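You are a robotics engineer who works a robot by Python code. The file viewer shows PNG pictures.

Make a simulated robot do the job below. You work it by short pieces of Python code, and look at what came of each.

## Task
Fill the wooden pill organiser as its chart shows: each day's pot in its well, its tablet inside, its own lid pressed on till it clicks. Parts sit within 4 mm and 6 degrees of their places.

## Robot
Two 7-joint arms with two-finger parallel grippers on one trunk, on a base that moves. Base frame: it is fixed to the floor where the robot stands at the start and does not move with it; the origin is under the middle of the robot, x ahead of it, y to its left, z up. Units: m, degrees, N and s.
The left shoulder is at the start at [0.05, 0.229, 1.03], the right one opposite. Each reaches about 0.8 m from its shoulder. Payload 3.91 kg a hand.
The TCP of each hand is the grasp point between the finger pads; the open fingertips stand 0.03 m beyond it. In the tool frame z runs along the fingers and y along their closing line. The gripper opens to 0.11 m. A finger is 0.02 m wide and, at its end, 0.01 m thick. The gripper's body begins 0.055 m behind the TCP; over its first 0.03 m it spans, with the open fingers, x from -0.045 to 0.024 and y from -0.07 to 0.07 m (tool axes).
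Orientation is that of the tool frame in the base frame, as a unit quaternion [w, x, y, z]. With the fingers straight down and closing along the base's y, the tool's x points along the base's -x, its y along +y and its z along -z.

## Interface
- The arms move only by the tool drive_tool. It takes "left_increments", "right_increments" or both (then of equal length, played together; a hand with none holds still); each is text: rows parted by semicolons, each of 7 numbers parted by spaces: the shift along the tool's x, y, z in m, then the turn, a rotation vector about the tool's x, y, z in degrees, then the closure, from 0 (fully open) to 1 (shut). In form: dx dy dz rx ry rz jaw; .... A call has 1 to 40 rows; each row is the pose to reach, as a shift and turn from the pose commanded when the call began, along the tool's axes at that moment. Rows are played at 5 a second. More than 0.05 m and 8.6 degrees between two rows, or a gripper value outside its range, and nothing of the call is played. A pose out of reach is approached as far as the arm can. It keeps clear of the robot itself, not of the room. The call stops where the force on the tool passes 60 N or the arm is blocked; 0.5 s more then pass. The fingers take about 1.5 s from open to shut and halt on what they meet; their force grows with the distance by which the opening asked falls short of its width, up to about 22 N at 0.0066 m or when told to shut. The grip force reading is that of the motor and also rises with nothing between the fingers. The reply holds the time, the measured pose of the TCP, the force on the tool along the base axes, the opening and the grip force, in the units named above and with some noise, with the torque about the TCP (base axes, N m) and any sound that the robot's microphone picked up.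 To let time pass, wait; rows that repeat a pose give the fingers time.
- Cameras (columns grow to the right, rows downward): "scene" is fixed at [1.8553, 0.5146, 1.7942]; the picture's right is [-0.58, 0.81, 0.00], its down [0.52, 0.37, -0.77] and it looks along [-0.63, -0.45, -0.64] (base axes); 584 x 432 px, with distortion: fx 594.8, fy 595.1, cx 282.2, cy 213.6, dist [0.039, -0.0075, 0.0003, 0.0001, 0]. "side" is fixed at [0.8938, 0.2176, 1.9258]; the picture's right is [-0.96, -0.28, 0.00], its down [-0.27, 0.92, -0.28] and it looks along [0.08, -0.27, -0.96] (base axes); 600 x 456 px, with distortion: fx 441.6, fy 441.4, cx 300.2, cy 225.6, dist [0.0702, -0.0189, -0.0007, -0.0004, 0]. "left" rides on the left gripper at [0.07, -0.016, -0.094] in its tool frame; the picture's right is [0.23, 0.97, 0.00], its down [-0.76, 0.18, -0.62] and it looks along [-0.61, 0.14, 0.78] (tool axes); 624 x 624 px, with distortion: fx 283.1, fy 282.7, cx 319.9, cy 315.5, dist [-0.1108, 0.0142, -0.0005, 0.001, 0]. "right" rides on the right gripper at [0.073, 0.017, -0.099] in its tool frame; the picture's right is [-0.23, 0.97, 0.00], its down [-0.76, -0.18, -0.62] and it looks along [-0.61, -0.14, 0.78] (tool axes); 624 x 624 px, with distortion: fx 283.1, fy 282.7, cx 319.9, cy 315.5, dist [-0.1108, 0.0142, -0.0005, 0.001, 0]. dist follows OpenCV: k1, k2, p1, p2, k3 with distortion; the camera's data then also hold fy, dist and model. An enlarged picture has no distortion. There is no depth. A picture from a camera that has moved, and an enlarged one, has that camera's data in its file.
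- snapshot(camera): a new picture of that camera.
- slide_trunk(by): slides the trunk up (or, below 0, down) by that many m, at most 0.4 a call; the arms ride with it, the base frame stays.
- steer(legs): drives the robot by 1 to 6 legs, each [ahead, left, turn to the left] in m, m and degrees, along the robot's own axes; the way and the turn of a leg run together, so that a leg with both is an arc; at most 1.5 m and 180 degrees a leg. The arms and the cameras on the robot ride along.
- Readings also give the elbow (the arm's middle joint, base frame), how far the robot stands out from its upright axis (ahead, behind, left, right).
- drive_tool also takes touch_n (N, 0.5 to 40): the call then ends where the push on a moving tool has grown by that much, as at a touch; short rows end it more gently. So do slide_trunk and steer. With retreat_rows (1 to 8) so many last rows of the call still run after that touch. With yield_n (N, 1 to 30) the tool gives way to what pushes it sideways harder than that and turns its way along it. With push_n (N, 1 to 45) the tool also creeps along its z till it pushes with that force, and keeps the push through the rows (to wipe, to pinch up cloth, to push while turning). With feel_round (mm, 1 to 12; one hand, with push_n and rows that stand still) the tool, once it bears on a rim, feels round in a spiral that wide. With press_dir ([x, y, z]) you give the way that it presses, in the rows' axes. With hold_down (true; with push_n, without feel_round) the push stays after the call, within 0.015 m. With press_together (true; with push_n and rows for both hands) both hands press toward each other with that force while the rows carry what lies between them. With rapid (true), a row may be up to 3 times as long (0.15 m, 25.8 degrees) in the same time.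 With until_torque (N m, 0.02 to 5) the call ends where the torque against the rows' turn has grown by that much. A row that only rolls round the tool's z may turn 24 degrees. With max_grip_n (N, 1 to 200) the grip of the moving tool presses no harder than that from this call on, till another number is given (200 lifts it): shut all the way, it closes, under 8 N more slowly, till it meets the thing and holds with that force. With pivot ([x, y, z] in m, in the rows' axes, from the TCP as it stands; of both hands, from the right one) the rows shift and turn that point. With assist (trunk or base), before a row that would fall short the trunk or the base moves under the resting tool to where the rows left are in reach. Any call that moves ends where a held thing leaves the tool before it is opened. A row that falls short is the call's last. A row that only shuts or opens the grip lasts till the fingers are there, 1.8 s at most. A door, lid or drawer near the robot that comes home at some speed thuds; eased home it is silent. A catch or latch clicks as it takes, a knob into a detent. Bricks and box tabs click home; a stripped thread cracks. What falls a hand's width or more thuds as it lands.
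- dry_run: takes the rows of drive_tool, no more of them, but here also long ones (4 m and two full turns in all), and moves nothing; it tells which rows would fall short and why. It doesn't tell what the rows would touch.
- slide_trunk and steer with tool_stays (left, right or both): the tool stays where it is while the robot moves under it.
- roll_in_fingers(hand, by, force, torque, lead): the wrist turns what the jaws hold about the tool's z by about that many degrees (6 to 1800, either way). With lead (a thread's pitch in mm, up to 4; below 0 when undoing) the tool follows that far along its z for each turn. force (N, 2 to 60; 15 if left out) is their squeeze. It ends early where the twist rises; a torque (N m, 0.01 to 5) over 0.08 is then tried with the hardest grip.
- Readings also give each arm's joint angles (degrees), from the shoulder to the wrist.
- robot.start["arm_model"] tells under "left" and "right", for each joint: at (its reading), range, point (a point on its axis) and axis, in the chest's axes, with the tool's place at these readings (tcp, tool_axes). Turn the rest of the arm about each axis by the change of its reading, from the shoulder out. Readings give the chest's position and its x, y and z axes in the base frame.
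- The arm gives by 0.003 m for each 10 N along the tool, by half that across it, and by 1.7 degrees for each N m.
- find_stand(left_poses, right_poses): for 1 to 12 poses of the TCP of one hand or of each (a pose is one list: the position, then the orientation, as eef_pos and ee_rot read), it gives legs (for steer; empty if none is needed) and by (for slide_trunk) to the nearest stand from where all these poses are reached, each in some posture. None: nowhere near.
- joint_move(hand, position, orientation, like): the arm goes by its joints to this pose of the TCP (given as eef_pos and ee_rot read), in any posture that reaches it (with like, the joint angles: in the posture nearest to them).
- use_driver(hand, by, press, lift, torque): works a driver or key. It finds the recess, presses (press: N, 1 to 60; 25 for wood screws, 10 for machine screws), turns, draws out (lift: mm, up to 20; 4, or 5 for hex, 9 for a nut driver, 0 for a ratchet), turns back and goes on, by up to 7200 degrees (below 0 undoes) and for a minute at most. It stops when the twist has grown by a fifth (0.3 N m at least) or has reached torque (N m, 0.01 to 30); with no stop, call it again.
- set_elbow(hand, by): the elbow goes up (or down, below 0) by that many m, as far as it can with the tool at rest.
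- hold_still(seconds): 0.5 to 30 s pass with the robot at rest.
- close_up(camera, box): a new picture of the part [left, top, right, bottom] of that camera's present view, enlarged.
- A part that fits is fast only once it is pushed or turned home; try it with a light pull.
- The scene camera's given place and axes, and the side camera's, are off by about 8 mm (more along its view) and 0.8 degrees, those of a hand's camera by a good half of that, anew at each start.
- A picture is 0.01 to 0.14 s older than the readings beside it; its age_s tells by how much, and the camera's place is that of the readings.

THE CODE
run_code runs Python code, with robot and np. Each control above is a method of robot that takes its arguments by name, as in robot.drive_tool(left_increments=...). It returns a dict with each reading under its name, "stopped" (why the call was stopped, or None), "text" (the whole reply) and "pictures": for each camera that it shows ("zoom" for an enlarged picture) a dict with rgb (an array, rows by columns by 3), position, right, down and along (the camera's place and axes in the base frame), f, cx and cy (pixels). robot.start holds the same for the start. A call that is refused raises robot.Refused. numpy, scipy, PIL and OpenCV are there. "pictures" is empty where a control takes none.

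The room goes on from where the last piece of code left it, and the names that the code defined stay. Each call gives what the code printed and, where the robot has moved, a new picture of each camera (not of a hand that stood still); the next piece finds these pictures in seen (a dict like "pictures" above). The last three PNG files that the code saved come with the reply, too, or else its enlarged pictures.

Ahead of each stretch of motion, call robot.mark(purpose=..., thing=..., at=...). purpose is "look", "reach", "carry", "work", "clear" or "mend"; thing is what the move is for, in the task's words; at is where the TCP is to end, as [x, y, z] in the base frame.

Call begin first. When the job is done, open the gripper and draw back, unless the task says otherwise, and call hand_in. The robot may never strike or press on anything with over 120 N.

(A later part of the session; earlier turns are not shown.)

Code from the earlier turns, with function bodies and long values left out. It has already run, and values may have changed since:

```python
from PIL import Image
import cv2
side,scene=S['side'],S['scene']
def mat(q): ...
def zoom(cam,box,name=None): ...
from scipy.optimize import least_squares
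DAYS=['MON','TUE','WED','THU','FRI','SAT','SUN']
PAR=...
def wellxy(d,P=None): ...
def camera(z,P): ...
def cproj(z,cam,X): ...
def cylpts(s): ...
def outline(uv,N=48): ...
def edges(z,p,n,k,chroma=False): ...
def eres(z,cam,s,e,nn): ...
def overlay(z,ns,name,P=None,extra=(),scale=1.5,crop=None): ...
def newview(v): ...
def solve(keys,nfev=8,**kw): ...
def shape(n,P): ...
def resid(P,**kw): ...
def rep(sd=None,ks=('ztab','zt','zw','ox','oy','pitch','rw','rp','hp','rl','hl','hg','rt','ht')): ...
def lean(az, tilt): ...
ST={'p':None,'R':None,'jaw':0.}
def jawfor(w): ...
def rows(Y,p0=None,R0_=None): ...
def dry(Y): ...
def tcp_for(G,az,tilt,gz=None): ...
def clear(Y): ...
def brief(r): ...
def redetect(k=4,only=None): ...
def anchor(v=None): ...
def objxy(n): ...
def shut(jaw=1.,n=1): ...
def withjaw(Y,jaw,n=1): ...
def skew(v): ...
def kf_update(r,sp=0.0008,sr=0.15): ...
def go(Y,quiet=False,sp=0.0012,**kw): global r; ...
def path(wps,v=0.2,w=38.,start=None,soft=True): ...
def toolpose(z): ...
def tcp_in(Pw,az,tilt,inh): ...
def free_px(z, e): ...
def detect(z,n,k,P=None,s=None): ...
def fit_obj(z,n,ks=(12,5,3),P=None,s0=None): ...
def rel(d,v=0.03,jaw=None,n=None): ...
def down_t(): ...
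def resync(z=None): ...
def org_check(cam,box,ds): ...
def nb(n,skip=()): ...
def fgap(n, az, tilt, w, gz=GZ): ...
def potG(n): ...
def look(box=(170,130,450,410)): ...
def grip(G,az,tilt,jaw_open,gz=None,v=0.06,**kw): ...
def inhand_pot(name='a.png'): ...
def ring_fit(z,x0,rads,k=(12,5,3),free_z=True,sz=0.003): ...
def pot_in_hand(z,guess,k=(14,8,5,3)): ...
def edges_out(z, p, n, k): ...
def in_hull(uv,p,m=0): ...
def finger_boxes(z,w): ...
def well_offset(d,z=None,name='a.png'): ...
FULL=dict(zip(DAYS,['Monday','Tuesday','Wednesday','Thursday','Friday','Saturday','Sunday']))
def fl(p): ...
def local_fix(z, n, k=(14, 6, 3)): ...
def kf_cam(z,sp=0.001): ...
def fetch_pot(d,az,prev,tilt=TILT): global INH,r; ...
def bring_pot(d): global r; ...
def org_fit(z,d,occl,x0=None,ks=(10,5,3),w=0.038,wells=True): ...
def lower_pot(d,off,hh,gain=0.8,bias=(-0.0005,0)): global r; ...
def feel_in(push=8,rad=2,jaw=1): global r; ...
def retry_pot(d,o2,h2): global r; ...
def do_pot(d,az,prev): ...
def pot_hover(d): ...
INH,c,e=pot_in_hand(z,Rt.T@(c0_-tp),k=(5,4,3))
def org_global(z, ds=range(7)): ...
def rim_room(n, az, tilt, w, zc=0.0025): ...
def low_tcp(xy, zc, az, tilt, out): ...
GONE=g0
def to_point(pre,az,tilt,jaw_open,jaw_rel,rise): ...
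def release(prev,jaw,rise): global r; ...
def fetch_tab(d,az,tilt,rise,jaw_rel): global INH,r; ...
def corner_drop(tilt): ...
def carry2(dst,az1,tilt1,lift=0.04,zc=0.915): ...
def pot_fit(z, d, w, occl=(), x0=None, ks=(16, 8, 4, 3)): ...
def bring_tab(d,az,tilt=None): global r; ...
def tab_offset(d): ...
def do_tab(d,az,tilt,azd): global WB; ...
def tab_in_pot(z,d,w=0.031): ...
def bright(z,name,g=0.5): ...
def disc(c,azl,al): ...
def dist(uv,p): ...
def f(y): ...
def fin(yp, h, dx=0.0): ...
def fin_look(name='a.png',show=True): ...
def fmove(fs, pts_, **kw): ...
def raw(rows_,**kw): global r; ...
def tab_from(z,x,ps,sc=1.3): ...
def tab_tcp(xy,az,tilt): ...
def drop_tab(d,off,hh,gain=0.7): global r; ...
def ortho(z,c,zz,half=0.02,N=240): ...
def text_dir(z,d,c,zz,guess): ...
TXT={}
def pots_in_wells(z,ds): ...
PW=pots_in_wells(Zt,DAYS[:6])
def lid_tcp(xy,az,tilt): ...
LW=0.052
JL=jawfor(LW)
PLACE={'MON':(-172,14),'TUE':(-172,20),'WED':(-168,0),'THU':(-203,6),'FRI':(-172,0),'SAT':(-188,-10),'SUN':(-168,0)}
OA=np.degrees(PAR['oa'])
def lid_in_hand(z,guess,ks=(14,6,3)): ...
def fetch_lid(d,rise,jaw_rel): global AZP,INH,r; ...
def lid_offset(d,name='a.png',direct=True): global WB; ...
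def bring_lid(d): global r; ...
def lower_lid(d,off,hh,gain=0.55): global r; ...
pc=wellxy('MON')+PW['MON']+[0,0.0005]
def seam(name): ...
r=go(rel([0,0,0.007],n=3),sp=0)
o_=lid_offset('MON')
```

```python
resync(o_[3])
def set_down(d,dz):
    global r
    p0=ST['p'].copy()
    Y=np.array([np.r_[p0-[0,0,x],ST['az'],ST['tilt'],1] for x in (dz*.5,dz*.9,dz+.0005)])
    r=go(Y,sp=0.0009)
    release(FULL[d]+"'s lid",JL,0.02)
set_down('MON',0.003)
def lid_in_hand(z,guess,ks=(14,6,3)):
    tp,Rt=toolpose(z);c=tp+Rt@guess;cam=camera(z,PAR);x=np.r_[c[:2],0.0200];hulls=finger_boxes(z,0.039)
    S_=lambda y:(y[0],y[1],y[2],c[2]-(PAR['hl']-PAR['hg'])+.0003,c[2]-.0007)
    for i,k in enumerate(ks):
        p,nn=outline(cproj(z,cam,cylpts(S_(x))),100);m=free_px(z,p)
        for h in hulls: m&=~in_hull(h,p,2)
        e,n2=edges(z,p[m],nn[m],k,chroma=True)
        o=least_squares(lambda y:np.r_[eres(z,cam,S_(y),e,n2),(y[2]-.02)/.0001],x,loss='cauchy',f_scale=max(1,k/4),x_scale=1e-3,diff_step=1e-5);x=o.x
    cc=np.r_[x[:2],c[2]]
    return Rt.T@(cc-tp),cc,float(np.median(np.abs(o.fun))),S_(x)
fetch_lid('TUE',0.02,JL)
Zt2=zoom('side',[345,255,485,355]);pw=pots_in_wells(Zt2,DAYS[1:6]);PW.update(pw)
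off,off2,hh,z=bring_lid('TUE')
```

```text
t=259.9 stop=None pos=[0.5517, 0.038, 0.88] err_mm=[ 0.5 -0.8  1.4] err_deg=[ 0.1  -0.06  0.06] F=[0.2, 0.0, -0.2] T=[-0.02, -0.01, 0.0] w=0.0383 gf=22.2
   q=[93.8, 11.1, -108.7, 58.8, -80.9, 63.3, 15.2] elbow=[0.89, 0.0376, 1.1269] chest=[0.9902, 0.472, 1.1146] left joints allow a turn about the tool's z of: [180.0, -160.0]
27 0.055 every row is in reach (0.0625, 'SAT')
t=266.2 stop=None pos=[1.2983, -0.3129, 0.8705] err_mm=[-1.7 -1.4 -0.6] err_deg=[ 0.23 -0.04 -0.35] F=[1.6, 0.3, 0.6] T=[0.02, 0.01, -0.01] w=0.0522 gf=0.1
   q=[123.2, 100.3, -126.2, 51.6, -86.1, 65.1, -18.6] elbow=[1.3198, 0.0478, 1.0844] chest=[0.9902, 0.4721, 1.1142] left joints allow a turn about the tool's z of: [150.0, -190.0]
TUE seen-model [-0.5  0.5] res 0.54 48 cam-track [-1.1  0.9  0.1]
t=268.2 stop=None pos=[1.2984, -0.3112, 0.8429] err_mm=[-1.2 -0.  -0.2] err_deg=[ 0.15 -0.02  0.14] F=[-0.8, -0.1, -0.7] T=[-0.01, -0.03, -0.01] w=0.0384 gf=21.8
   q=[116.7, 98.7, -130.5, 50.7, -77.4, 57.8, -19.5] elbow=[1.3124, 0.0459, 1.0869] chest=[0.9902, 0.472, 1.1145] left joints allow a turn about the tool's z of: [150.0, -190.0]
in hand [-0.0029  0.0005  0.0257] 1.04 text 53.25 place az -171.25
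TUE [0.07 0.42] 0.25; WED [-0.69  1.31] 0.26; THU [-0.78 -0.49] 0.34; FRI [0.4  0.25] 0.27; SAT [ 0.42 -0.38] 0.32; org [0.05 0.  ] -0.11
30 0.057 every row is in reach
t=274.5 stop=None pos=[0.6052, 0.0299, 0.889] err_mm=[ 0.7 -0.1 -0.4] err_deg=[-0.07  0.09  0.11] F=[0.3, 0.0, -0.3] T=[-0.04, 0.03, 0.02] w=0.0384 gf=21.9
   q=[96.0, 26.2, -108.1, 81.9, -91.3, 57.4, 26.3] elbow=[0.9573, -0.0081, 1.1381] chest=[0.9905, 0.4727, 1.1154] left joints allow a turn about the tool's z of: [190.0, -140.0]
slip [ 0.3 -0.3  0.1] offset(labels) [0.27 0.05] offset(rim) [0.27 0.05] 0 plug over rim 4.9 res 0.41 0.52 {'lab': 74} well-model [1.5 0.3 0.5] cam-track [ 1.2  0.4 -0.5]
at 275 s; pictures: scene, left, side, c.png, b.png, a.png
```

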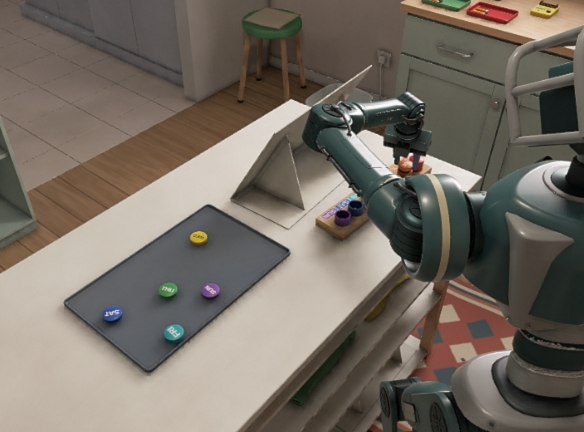

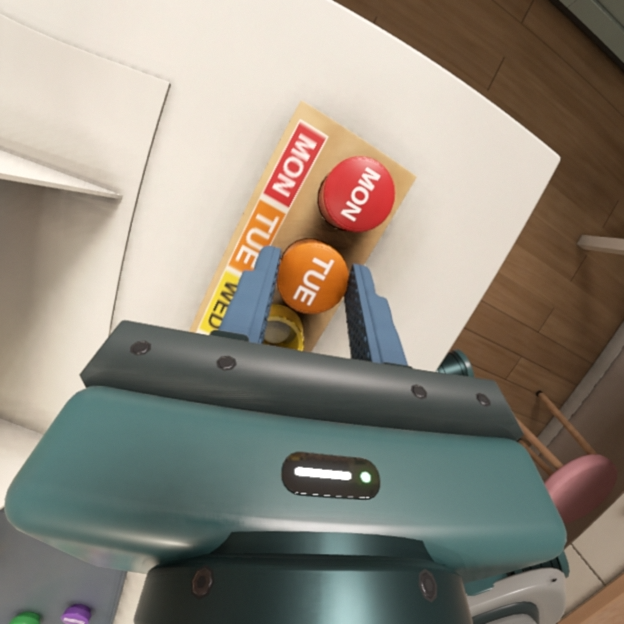

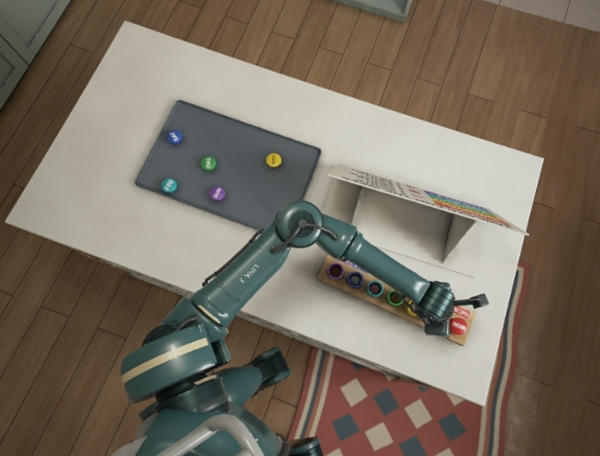

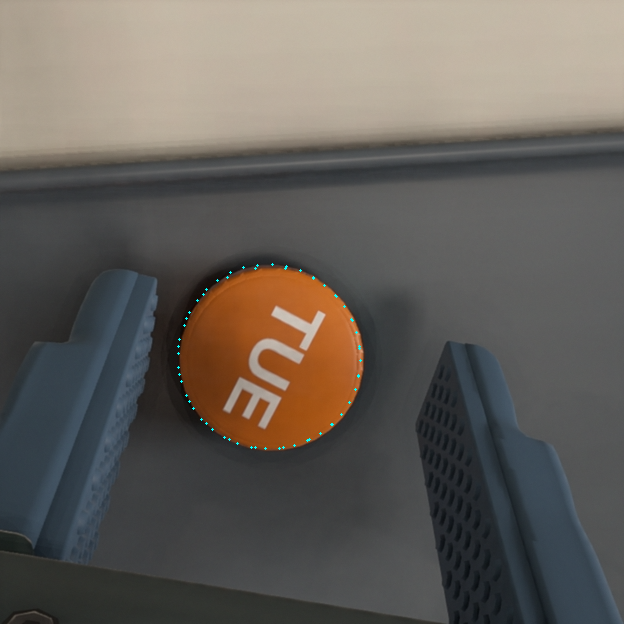

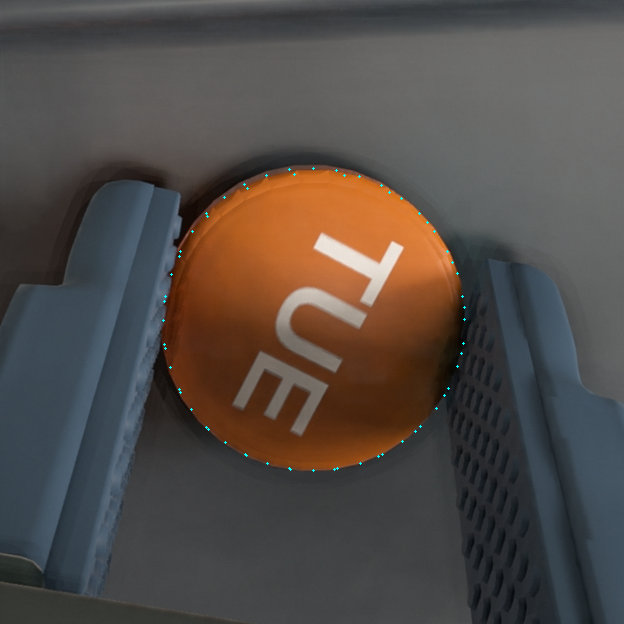

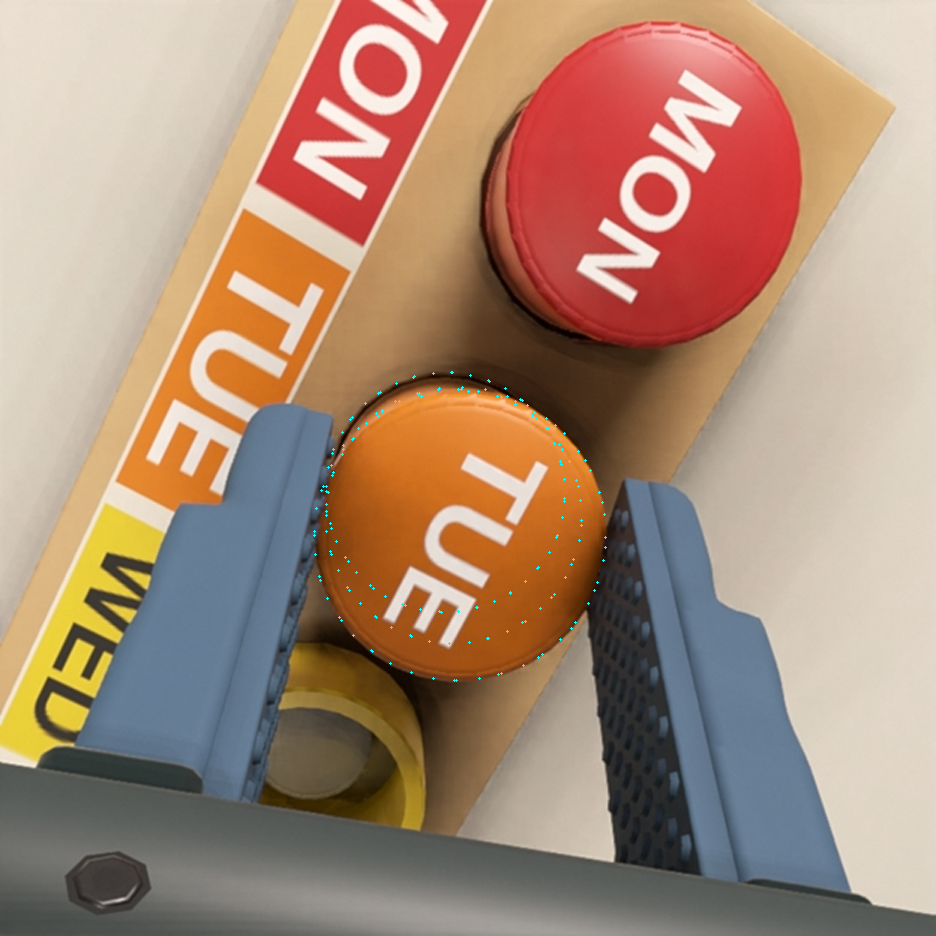

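```python
def scene_zoom(d,name):
    c=cproj(scene,camera(scene,PAR),np.r_[wellxy(d),0.845])[0]
    Hs=zoom('scene',[c[0]-32,c[1]-26,c[0]+32,c[1]+22]);bright(Hs,name,.6);return Hs
def press_lid(d,off,hh,gain=0.55,bias=(-0.0002,0.0001)):
    global r
    p0=ST['p'].copy();o=np.r_[off*gain+bias,0];D=hh+PAR['hg']
    robot.mark(purpose='work',thing=FULL[d]+"'s lid",at=fl(p0+o-[0,0,D]))
    ds=[0.001,hh*0.5,hh-0.0005,hh+0.002,D-0.0005,D+0.0015,D+0.0035,D+0.0055,D+0.0075]
    Y=np.array([np.r_[p0+o*min(1,(i+1)/2)-[0,0,x],ST['az'],ST['tilt'],1] for i,x in enumerate(ds)])
    r=go(Y,touch_n=8.);snap='snap' in r['text'] or 'click' in r['text']
    o_=lid_offset(d,None);return snap,o_
def pull_lid(d):
    global r
    F=r['left_contact_force'][2]
    r=go(rel([0,0,0.004+max(0,F-1)/1700],n=3),sp=0)
    o_=lid_offset(d,'a.png');resync(o_[3]);scene_zoom(d,'b.png');return o_
snap,o1=press_lid('TUE',off,hh);print(snap)
if snap: o2=pull_lid('TUE')
```

```text
t=276.8 stop=stopped in row 9 (left hand): the force on the tool changed by as much as was asked; the commanded pose now lies on the row's line, as far along as the tool got pos=[0.605, 0.0307, 0.8803] err_mm=[0.2 0.4 8.2] err_deg=[-0.07 -0.02  0.11] F=[0.2, 0.5, 1.0] T=[0.06, 0.04, -0.03] w=0.0384 gf=21.9
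   q=[95.1, 26.0, -108.3, 81.5, -92.0, 56.6, 26.5] elbow=[0.9534, -0.0125, 1.1343] chest=[0.9906, 0.4728, 1.1153] left joints allow a turn about the tool's z of: [190.0, -140.0] heard: snap stopped in row 9 (left hand): the force on the tool changed by as much as was asked; the commanded pose now lies on the row's line, as far along as the tool got
slip [ 0.3 -0.3  0.1] offset(labels) [0.11 0.02] offset(rim) [0.11 0.02] 0 plug over rim -4.0 res 0.58 0.63 {'lab': 67} well-model [0.3 0.1 1.4] cam-track [-0.1 -0.1  0.3]
True
t=277.6 stop=None pos=[0.6039, 0.0301, 0.8824] err_mm=[-1.1 -0.5 -2.1] err_deg=[ 0.04 -0.13 -0.02] F=[-0.5, -0.3, -0.4] T=[0.01, 0.02, 0.01] w=0.0384 gf=21.8
   q=[95.3, 26.0, -108.2, 81.5, -91.8, 57.0, 26.3] elbow=[0.9567, -0.0095, 1.1342] chest=[0.9905, 0.4727, 1.1154] left joints allow a turn about the tool's z of: [190.0, -140.0]
slip [ 0.3 -0.3  0.1] offset(labels) [0.52 0.17] offset(rim) [0.52 0.17] 0 plug over rim -1.6 res 0.52 0.62 {'lab': 68} well-model [1.3 0.1 1.4] cam-track [ 0.4 -0.3 -0.9]
at 278 s; pictures: scene, left, side, a.png, b.png
```

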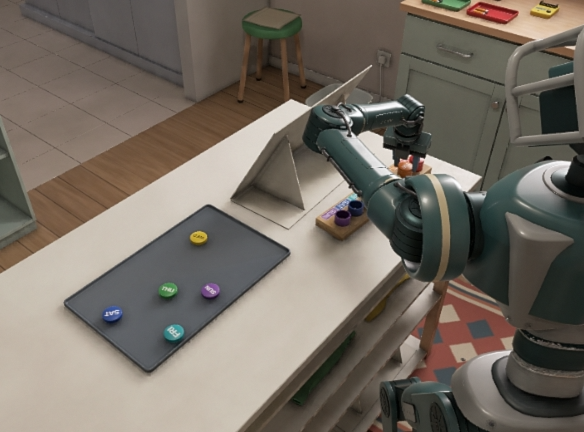

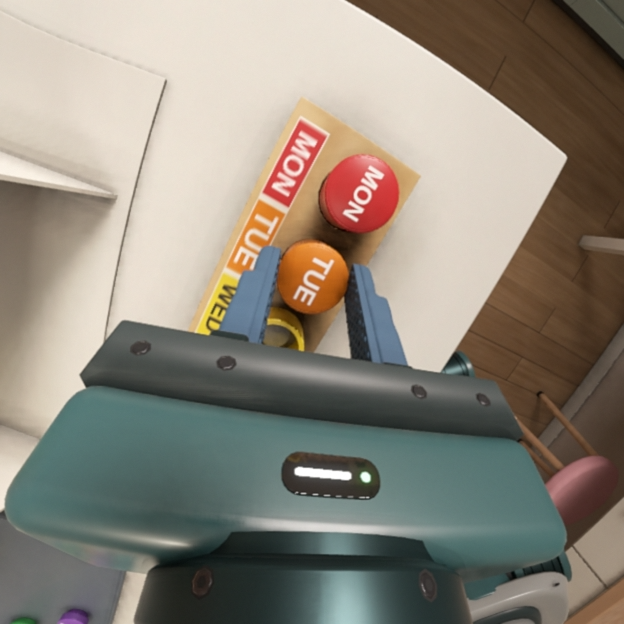

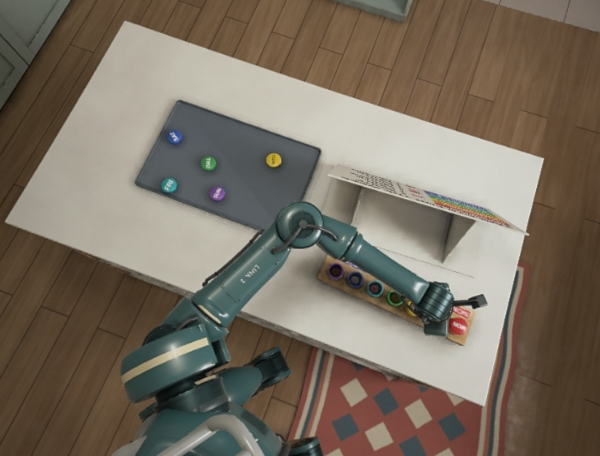

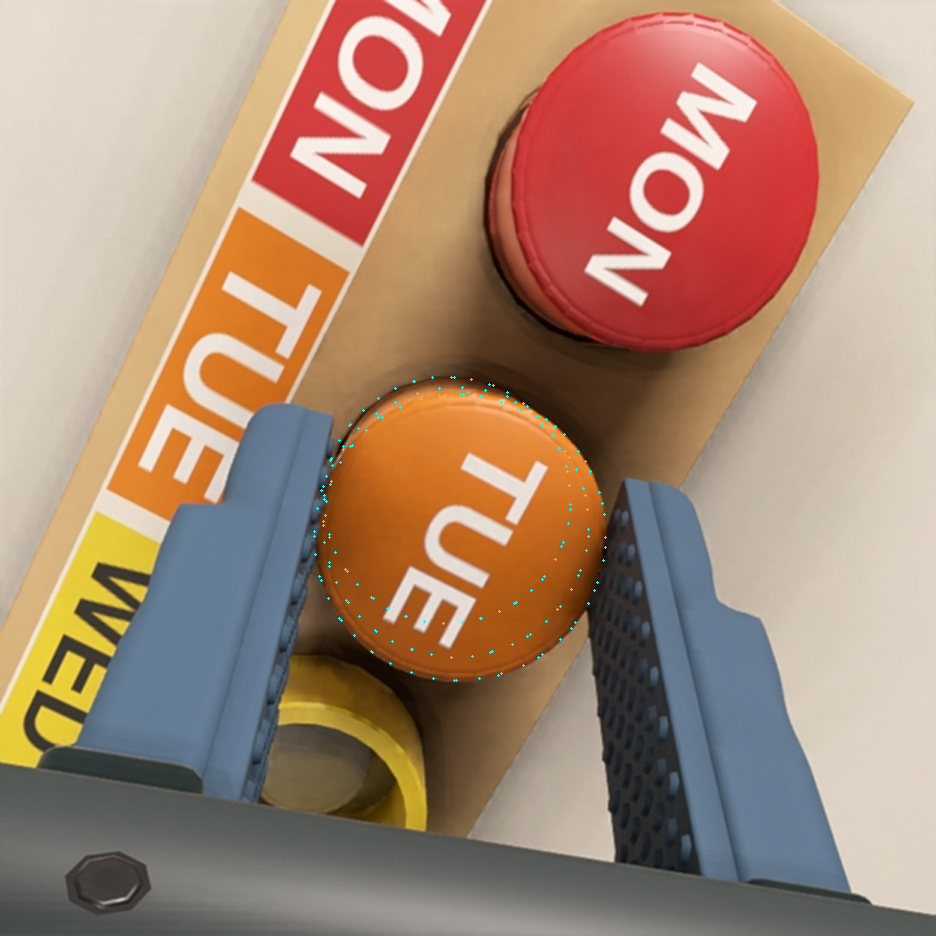

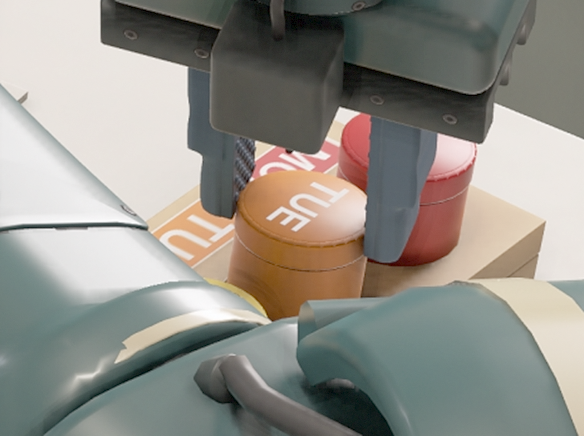

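```python
set_down('TUE',o2[2]-o1[2]+0.0005)
def next_lid(d):
    fetch_lid(d,0.02,JL)
    i=DAYS.index(d)
    Zq=zoom('side',[310,235,480,360]);PW.update(pots_in_wells(Zq,DAYS[i:]))
    return bring_lid(d)
off,off2,hh,z=next_lid('WED')
```

```text
t=278.5 stop=None pos=[0.6034, 0.0291, 0.8799] err_mm=[-1.3 -1.1  0.5] err_deg=[ 0.04 -0.13 -0.02] F=[-0.4, -0.5, 0.5] T=[-0.01, 0.02, -0.01] w=0.0384 gf=21.4
   q=[95.0, 25.9, -108.2, 81.2, -91.9, 56.7, 26.2] elbow=[0.9558, -0.0103, 1.1345] chest=[0.9905, 0.4727, 1.1154] left joints allow a turn about the tool's z of: [190.0, -140.0]
22 0.042 every row is in reach (0.1176, 'SUN')
t=284.1 stop=None pos=[1.1004, -0.2632, 0.8675] err_mm=[-0.2 -1.  -2. ] err_deg=[ 0.16  0.04 -0.07] F=[0.2, -0.6, -0.2] T=[-0.02, 0.01, 0.05] w=0.0523 gf=0.0
   q=[94.9, 81.9, -108.3, 66.3, -83.8, 78.1, -114.1] elbow=[1.2448, -0.0091, 1.1183] chest=[0.9891, 0.4726, 1.1196] left joints allow a turn about the tool's z of: [50.0, -280.0]
WED seen-model [-0.6  0. ] res 1.26 43 cam-track [-0.7 -0.2  0.9]
Traceback (most recent call last):
  File "code82", line 8, in <module>
    off,off2,hh,z=next_lid('WED')
                  ~~~~~~~~^^^^^^^
  File "code82", line 4, in next_lid
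    fetch_lid(d,0.02,JL)
    ~~~~~~~~~^^^^^^^^^^^
  File "code73", line 34, in fetch_lid
    z=look((220,160,420,360));kf_cam(z);w,e,n_=local_fix(z,d);overlay(z,[d],'c.png',scale=1);assert np.linalg.norm(w-objxy(d))<0.004 and e<1.2
                                                                                                    ^^^^^^^^^^^^^^^^^^^^^^^^^^^^^^^^^^^^^^^^^^
AssertionError
at 284 s; pictures: scene, left, side, c.png
```

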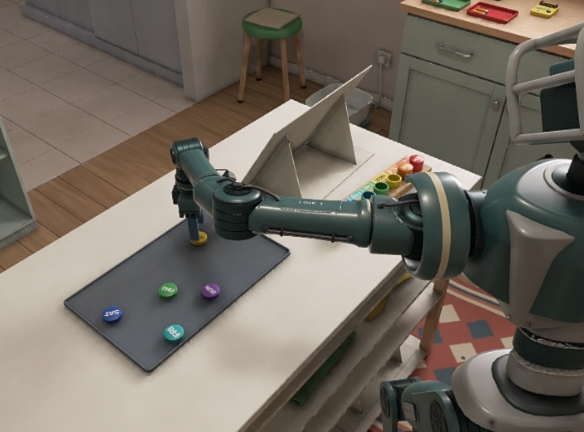

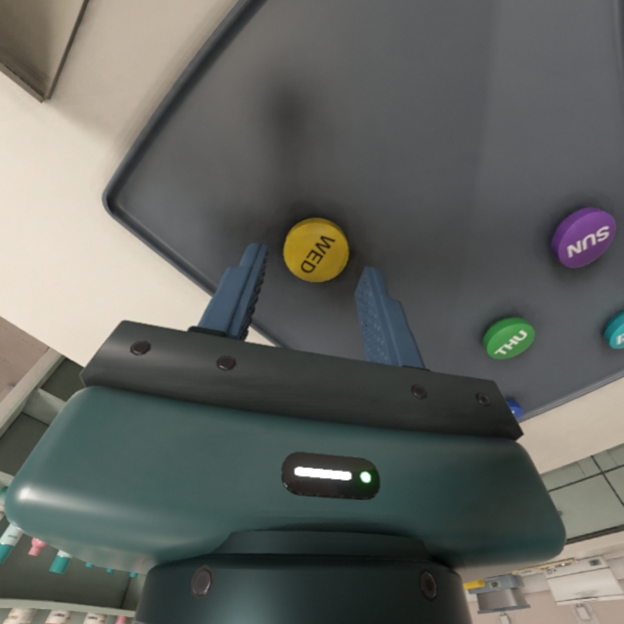

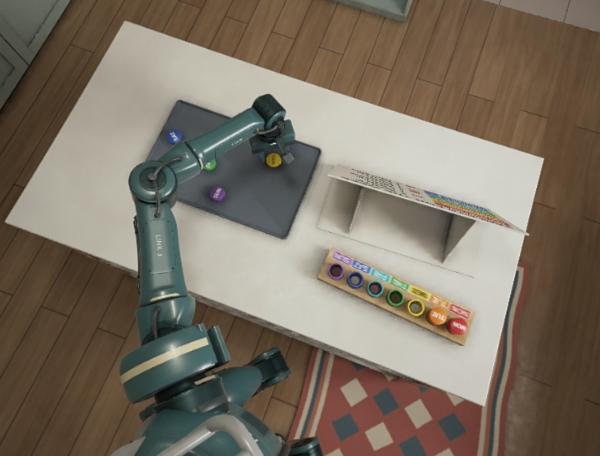

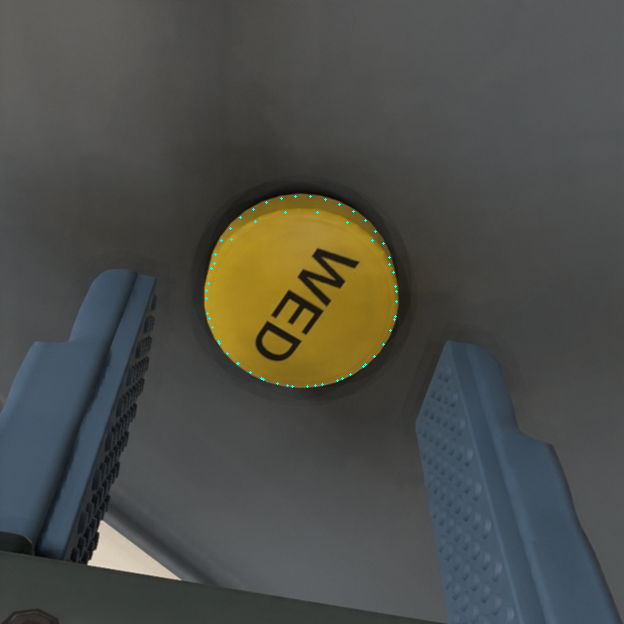

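```python
def reach_lid(d,rise=0.02,jaw_rel=None):
    global r
    azp,tilt=PLACE[d];az=azp-(OA-TXT[d])
    T=lid_tcp(objxy(d),az,tilt);pre=T+[0,0,0.028]
    Y=to_point(pre,az,tilt,JL,JL,rise);t=dry(np.vstack([Y,np.r_[T,az,tilt,JL]]));print(len(Y),round(clear(Y),3),t,fgap(d,az,tilt,LW));assert t=='every row is in reach'
    robot.mark(purpose='reach',thing=FULL[d]+"'s lid",at=fl(T))
    r=go(Y);assert not r['stopped']
def grip_lid(d):
    global r,INH,AZP
    az,tilt=ST['az'],ST['tilt']
    z=look((220,160,420,360));kf_cam(z);w,e,n_=local_fix(z,d);overlay(z,[d],'c.png',scale=1);assert np.linalg.norm(w-objxy(d))<0.004 and e<2.2
    T=lid_tcp(0.7*w+0.3*objxy(d),az,tilt)
    if abs(tilt)<10: T[2]+=0.0005
    Y=withjaw(path([(T,az,tilt,JL)],v=0.05),1.)
    r=go(Y,sp=0.0009,max_grip_n=200);assert 0.036<r['left_grip_width']<0.041
    z=look((240,205,385,350));kf_cam(z);tp,Rt=toolpose(z)
    ztop=PAR['zt']+PAR['hl']+0.0005+(tp[2]-(ST['p'][2]+tp[2]+r['left_eef_pos'][2])/3)
    g=lean(az,tilt).T@(np.r_[0.7*w+0.3*objxy(d),0]-np.r_[T[:2],0]);c=tp+Rt@g;c[2]=ztop
    INH,c,e,s=lid_in_hand(z,Rt.T@(c-tp));a,_=text_dir(z,d,c[:2],c[2],TXT[d])
    AZP=az+(OA-a);print('in hand',INH,round(e,2),'text',a,'place az',AZP)
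    overlay(z,[],'b.png',extra=[s],scale=1);GONE.add(d)
    i=DAYS.index(d);Zq=zoom('side',[310,235,480,360]);pw=pots_in_wells(Zq,DAYS[i:])
    for k in pw:
        if np.linalg.norm(pw[k]-PW[k])<0.001: PW[k]=pw[k]
grip_lid('WED')
off,off2,hh,z=bring_lid('WED')
```

```text
WED seen-model [-0.5  0. ] res 1.38 44 cam-track [-0.5 -0.1  0.7]
t=285.9 stop=None pos=[1.1012, -0.2615, 0.8421] err_mm=[1.  0.7 0.1] err_deg=[0.06 0.1  0.09] F=[0.6, 0.0, 0.2] T=[-0.01, -0.01, -0.02] w=0.0389 gf=21.8
   q=[91.2, 81.2, -109.3, 65.5, -82.0, 73.7, -114.5] elbow=[1.243, -0.0092, 1.1121] chest=[0.9892, 0.4727, 1.1196] left joints allow a turn about the tool's z of: [50.0, -280.0]
in hand [0.0004 0.0003 0.0245] 0.29 text -77.75 place az -168.25000000000003
WED [-0.7   1.34] 0.26; THU [-0.78 -0.47] 0.33; FRI [0.39 0.28] 0.24; SAT [ 0.41 -0.35] 0.32; SUN [0.85 0.69] 0.32; org [ 0.11 -0.08] -0.11
25 0.042 every row is in reach
t=291.2 stop=None pos=[0.6506, 0.0223, 0.8881] err_mm=[ 0.9 -0.3 -0.7] err_deg=[ 0.    0.   -0.16] F=[-0.1, -0.7, -0.2] T=[-0.03, -0.05, -0.01] w=0.0385 gf=22.1
   q=[92.3, 24.1, -101.1, 73.9, -85.1, 81.0, 20.8] elbow=[0.9443, -0.0049, 1.123] chest=[0.9902, 0.4728, 1.1179] left joints allow a turn about the tool's z of: [190.0, -150.0]
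slip [ 0.1 -0.  -0. ] offset(labels) [0.44 0.01] offset(rim) [1.22 1.26] 35 plug over rim 5.6 res 0.17 0.35 {'lab': 94} well-model [2.1 0.6 0.1] cam-track [ 1.2  0.4 -0.1]
at 291 s; pictures: scene, left, side, c.png, b.png, a.png
```

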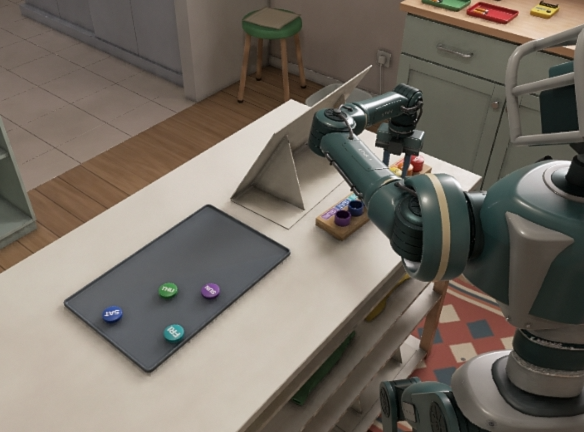

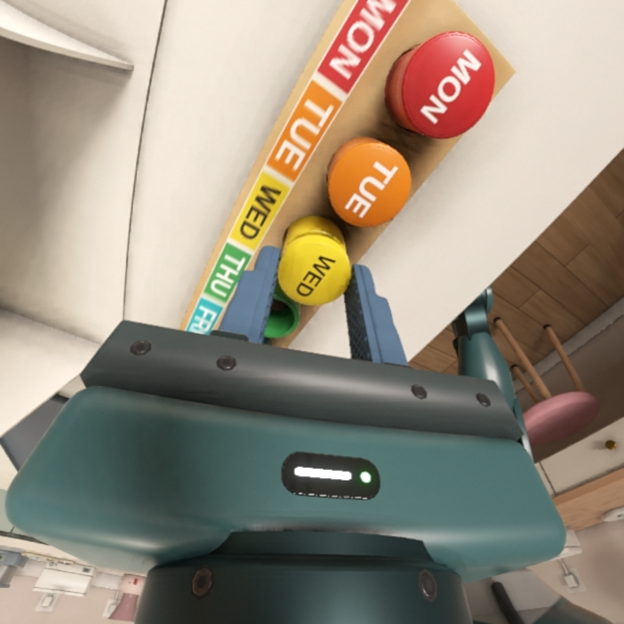

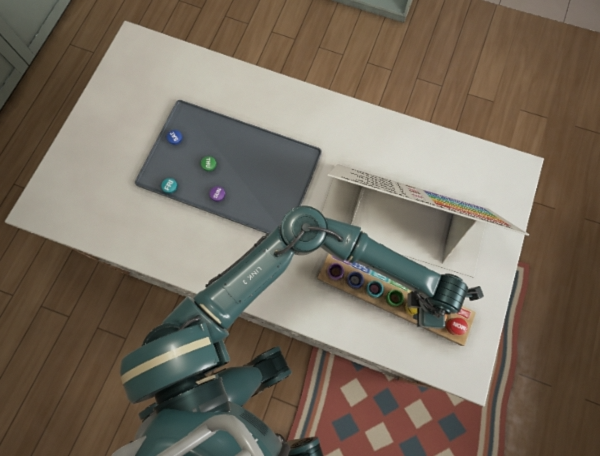

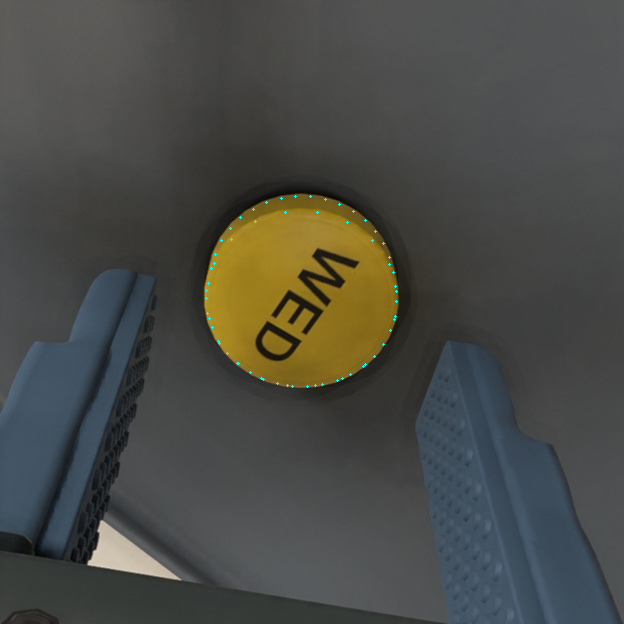

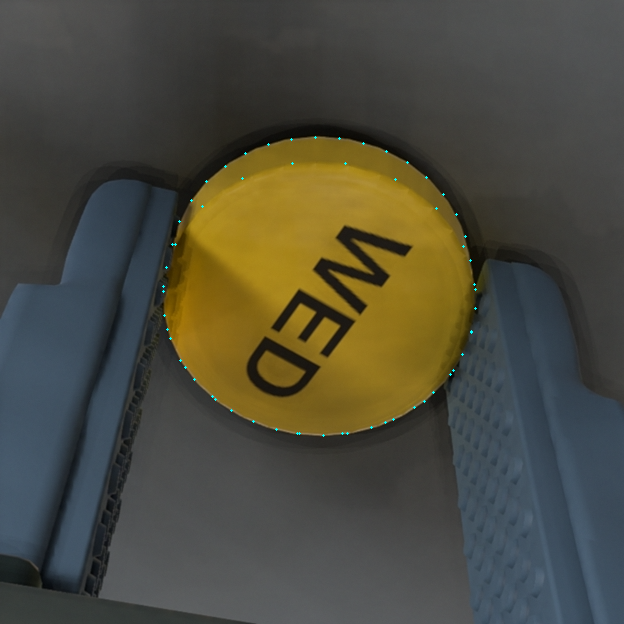

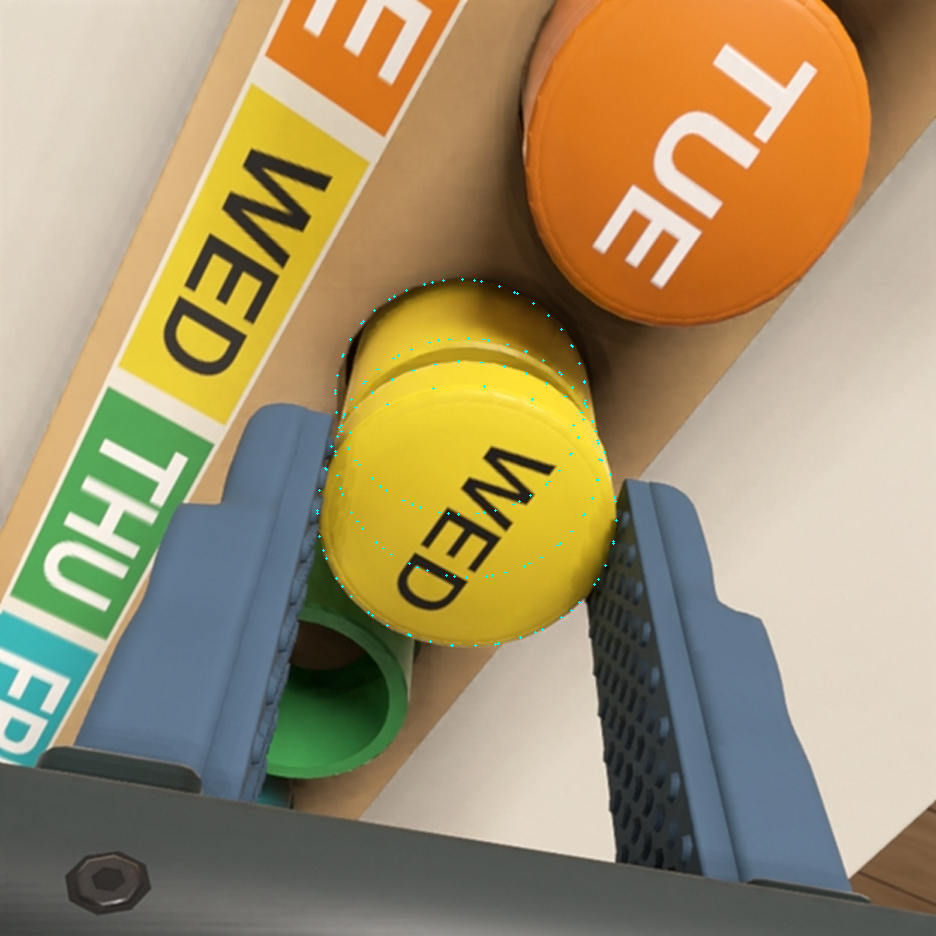

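```python
snap,o1=press_lid('WED',off*.75+off2*.25,hh);print(snap)
if snap: o2=pull_lid('WED')
```

```text
t=293.4 stop=stopped in row 9 (left hand): the force on the tool changed by as much as was asked; the commanded pose now lies on the row's line, as far along as the tool got pos=[0.65, 0.0225, 0.8794] err_mm=[-0.3 -0.6  8.7] err_deg=[ 0.01 -0.11 -0.16] F=[0.9, -0.8, 1.0] T=[-0.05, 0.0, 0.0] w=0.0385 gf=21.8
   q=[91.4, 24.0, -101.4, 73.7, -85.7, 80.2, 20.9] elbow=[0.9432, -0.0072, 1.1191] chest=[0.9904, 0.4729, 1.1178] left joints allow a turn about the tool's z of: [190.0, -150.0] heard: snap stopped in row 9 (left hand): the force on the tool changed by as much as was asked; the commanded pose now lies on the row's line, as far along as the tool got
slip [-0.   0.2 -0. ] offset(labels) [-0.08 -0.45] offset(rim) [-0.08 -0.45] 0 plug over rim -3.5 res 0.56 0.43 {'lab': 90} well-model [ 0.5 -0.9  1.8] cam-track [ 0.1 -0.3  1. ]
True
t=294.3 stop=None pos=[0.6512, 0.0224, 0.8821] err_mm=[ 1.1  0.1 -1.9] err_deg=[-0.01  0.11  0.3 ] F=[1.6, -1.6, -1.0] T=[-0.1, -0.08, 0.01] w=0.0385 gf=21.5
   q=[91.7, 24.2, -101.2, 74.2, -85.6, 80.2, 21.4] elbow=[0.9447, -0.0069, 1.1208] chest=[0.9903, 0.4727, 1.1179] left joints allow a turn about the tool's z of: [190.0, -150.0]
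slip [ 0.4 -0.2  0. ] offset(labels) [ 0.24 -0.22] offset(rim) [ 0.24 -0.22] 0 plug over rim -1.4 res 0.46 0.37 {'lab': 93} well-model [0.3 0.8 1.1] cam-track [-0.   1.1 -1.1]
at 294 s; pictures: scene, left, side, a.png, b.png
```

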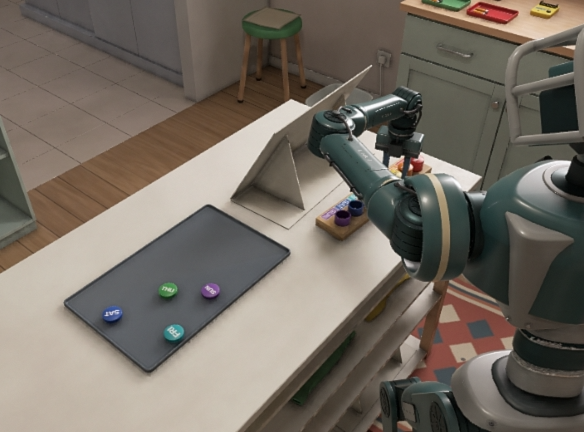

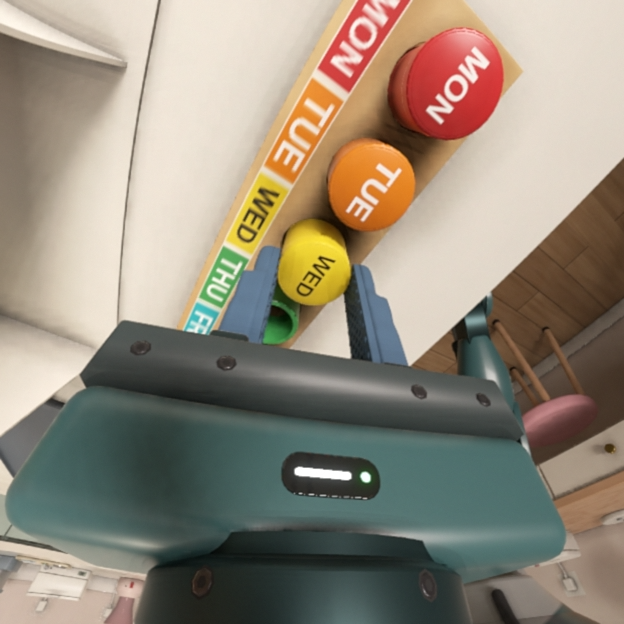

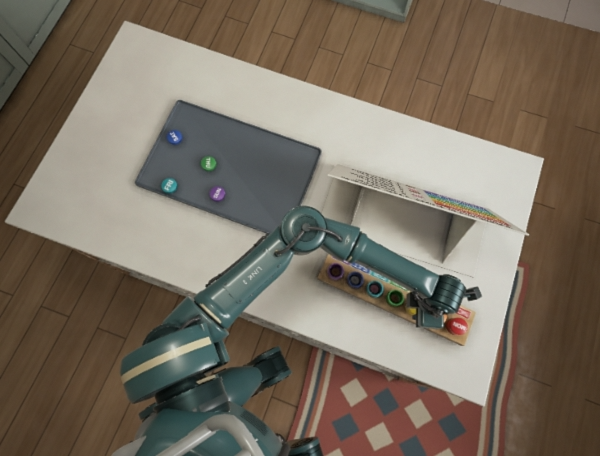

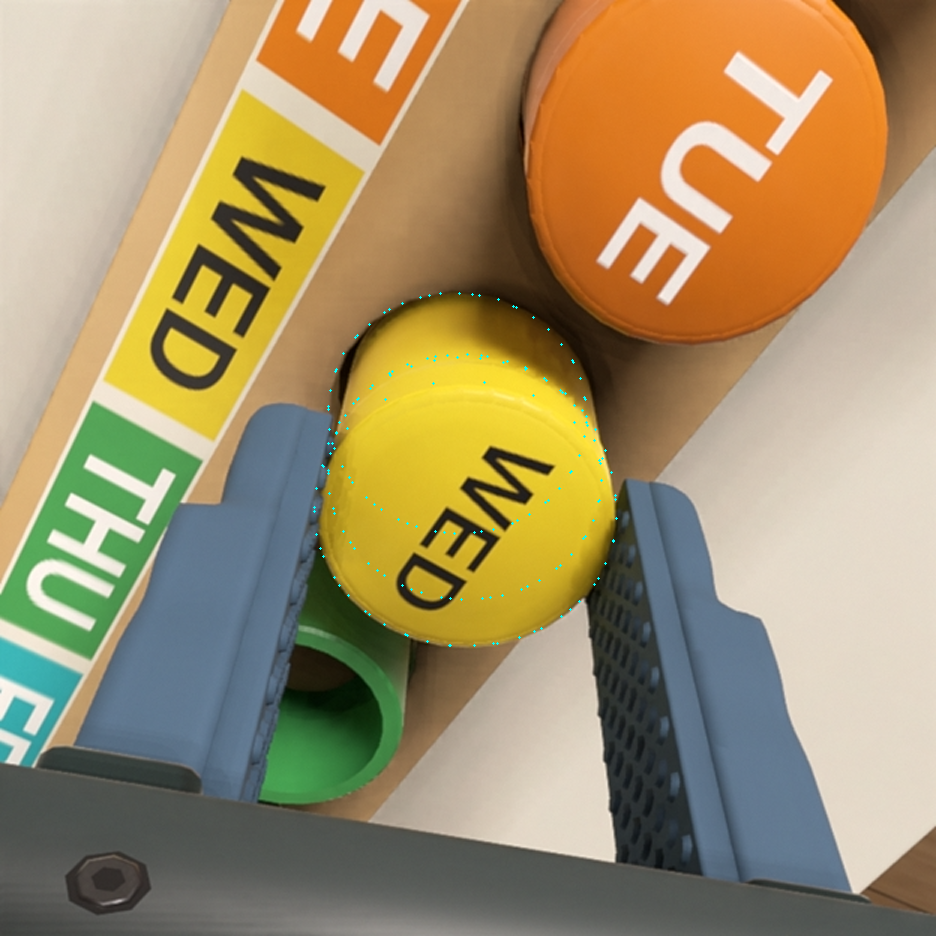

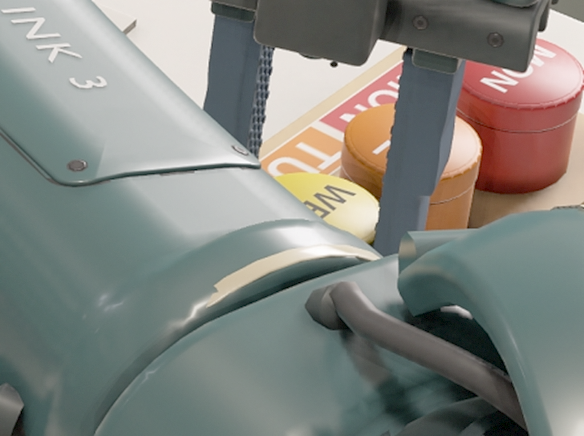

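```python
set_down('WED',o2[2]-o1[2]+0.0005)
reach_lid('THU');grip_lid('THU')
off,off2,hh,z=bring_lid('THU')
```

```text
t=295.3 stop=None pos=[0.6508, 0.0231, 0.8798] err_mm=[ 0.2 -0.1  0.7] err_deg=[-0.02  0.23  0.3 ] F=[0.5, -0.1, -0.2] T=[-0.06, -0.03, -0.02] w=0.0389 gf=22.3
   q=[91.5, 24.3, -101.3, 74.2, -85.7, 79.9, 21.3] elbow=[0.9482, -0.0066, 1.119] chest=[0.9903, 0.4728, 1.1179] left joints allow a turn about the tool's z of: [190.0, -150.0]
22 0.034 every row is in reach (0.0481, 'SUN')
t=300.8 stop=None pos=[1.2655, -0.2, 0.8692] err_mm=[-0.9  0.6 -1.2] err_deg=[0.07 0.27 0.22] F=[-0.3, -0.1, -0.7] T=[0.0, 0.0, 0.01] w=0.0525 gf=0.0
   q=[103.4, 112.5, -107.5, 84.1, -96.9, 78.9, 26.6] elbow=[1.3596, 0.0998, 1.0888] chest=[0.9895, 0.4721, 1.1183] left joints allow a turn about the tool's z of: [200.0, -140.0]
THU seen-model [1.1 0.4] res 0.48 48 cam-track [-0.4  0.2  0.2]
t=303.1 stop=None pos=[1.2654, -0.1996, 0.8428] err_mm=[-1.8  0.8 -0.1] err_deg=[ 0.01 -0.46  0.26] F=[-0.9, -0.1, 0.3] T=[0.02, 0.01, 0.03] w=0.0387 gf=22.4
   q=[102.1, 111.7, -112.0, 83.3, -96.4, 73.7, 27.2] elbow=[1.3608, 0.1002, 1.0916] chest=[0.9895, 0.4721, 1.1182] left joints allow a turn about the tool's z of: [200.0, -140.0]
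in hand [-0.0001  0.0002  0.0248] 0.3 text 107.75 place az -202.5
THU [-0.76 -0.47] 0.32; FRI [0.4  0.27] 0.24; SAT [ 0.41 -0.36] 0.32; SUN [0.86 0.69] 0.31; org [ 0.1  -0.07] -0.11
28 0.038 every row is in reach
t=309.2 stop=None pos=[0.7037, 0.0114, 0.8877] err_mm=[ 0.7 -0.8 -1.3] err_deg=[-0.04 -0.03 -0.14] F=[1.1, 1.0, -0.8] T=[-0.01, -0.02, -0.01] w=0.0387 gf=22.1
   q=[93.3, 38.3, -101.7, 90.2, -86.2, 74.6, -11.4] elbow=[1.017, -0.0311, 1.1255] chest=[0.9894, 0.4722, 1.1146] left joints allow a turn about the tool's z of: [160.0, -180.0]
slip [-0.  0. -0.] offset(labels) [-1.04  0.01] offset(rim) [-0.15  0.85] 29 plug over rim 4.7 res 0.27 0.34 {'lab': 54} well-model [-0.4 -2.1  1.5] cam-track [ 0.4 -1.6  0.4]
at 309 s; pictures: scene, left, side, c.png, b.png, a.png
```

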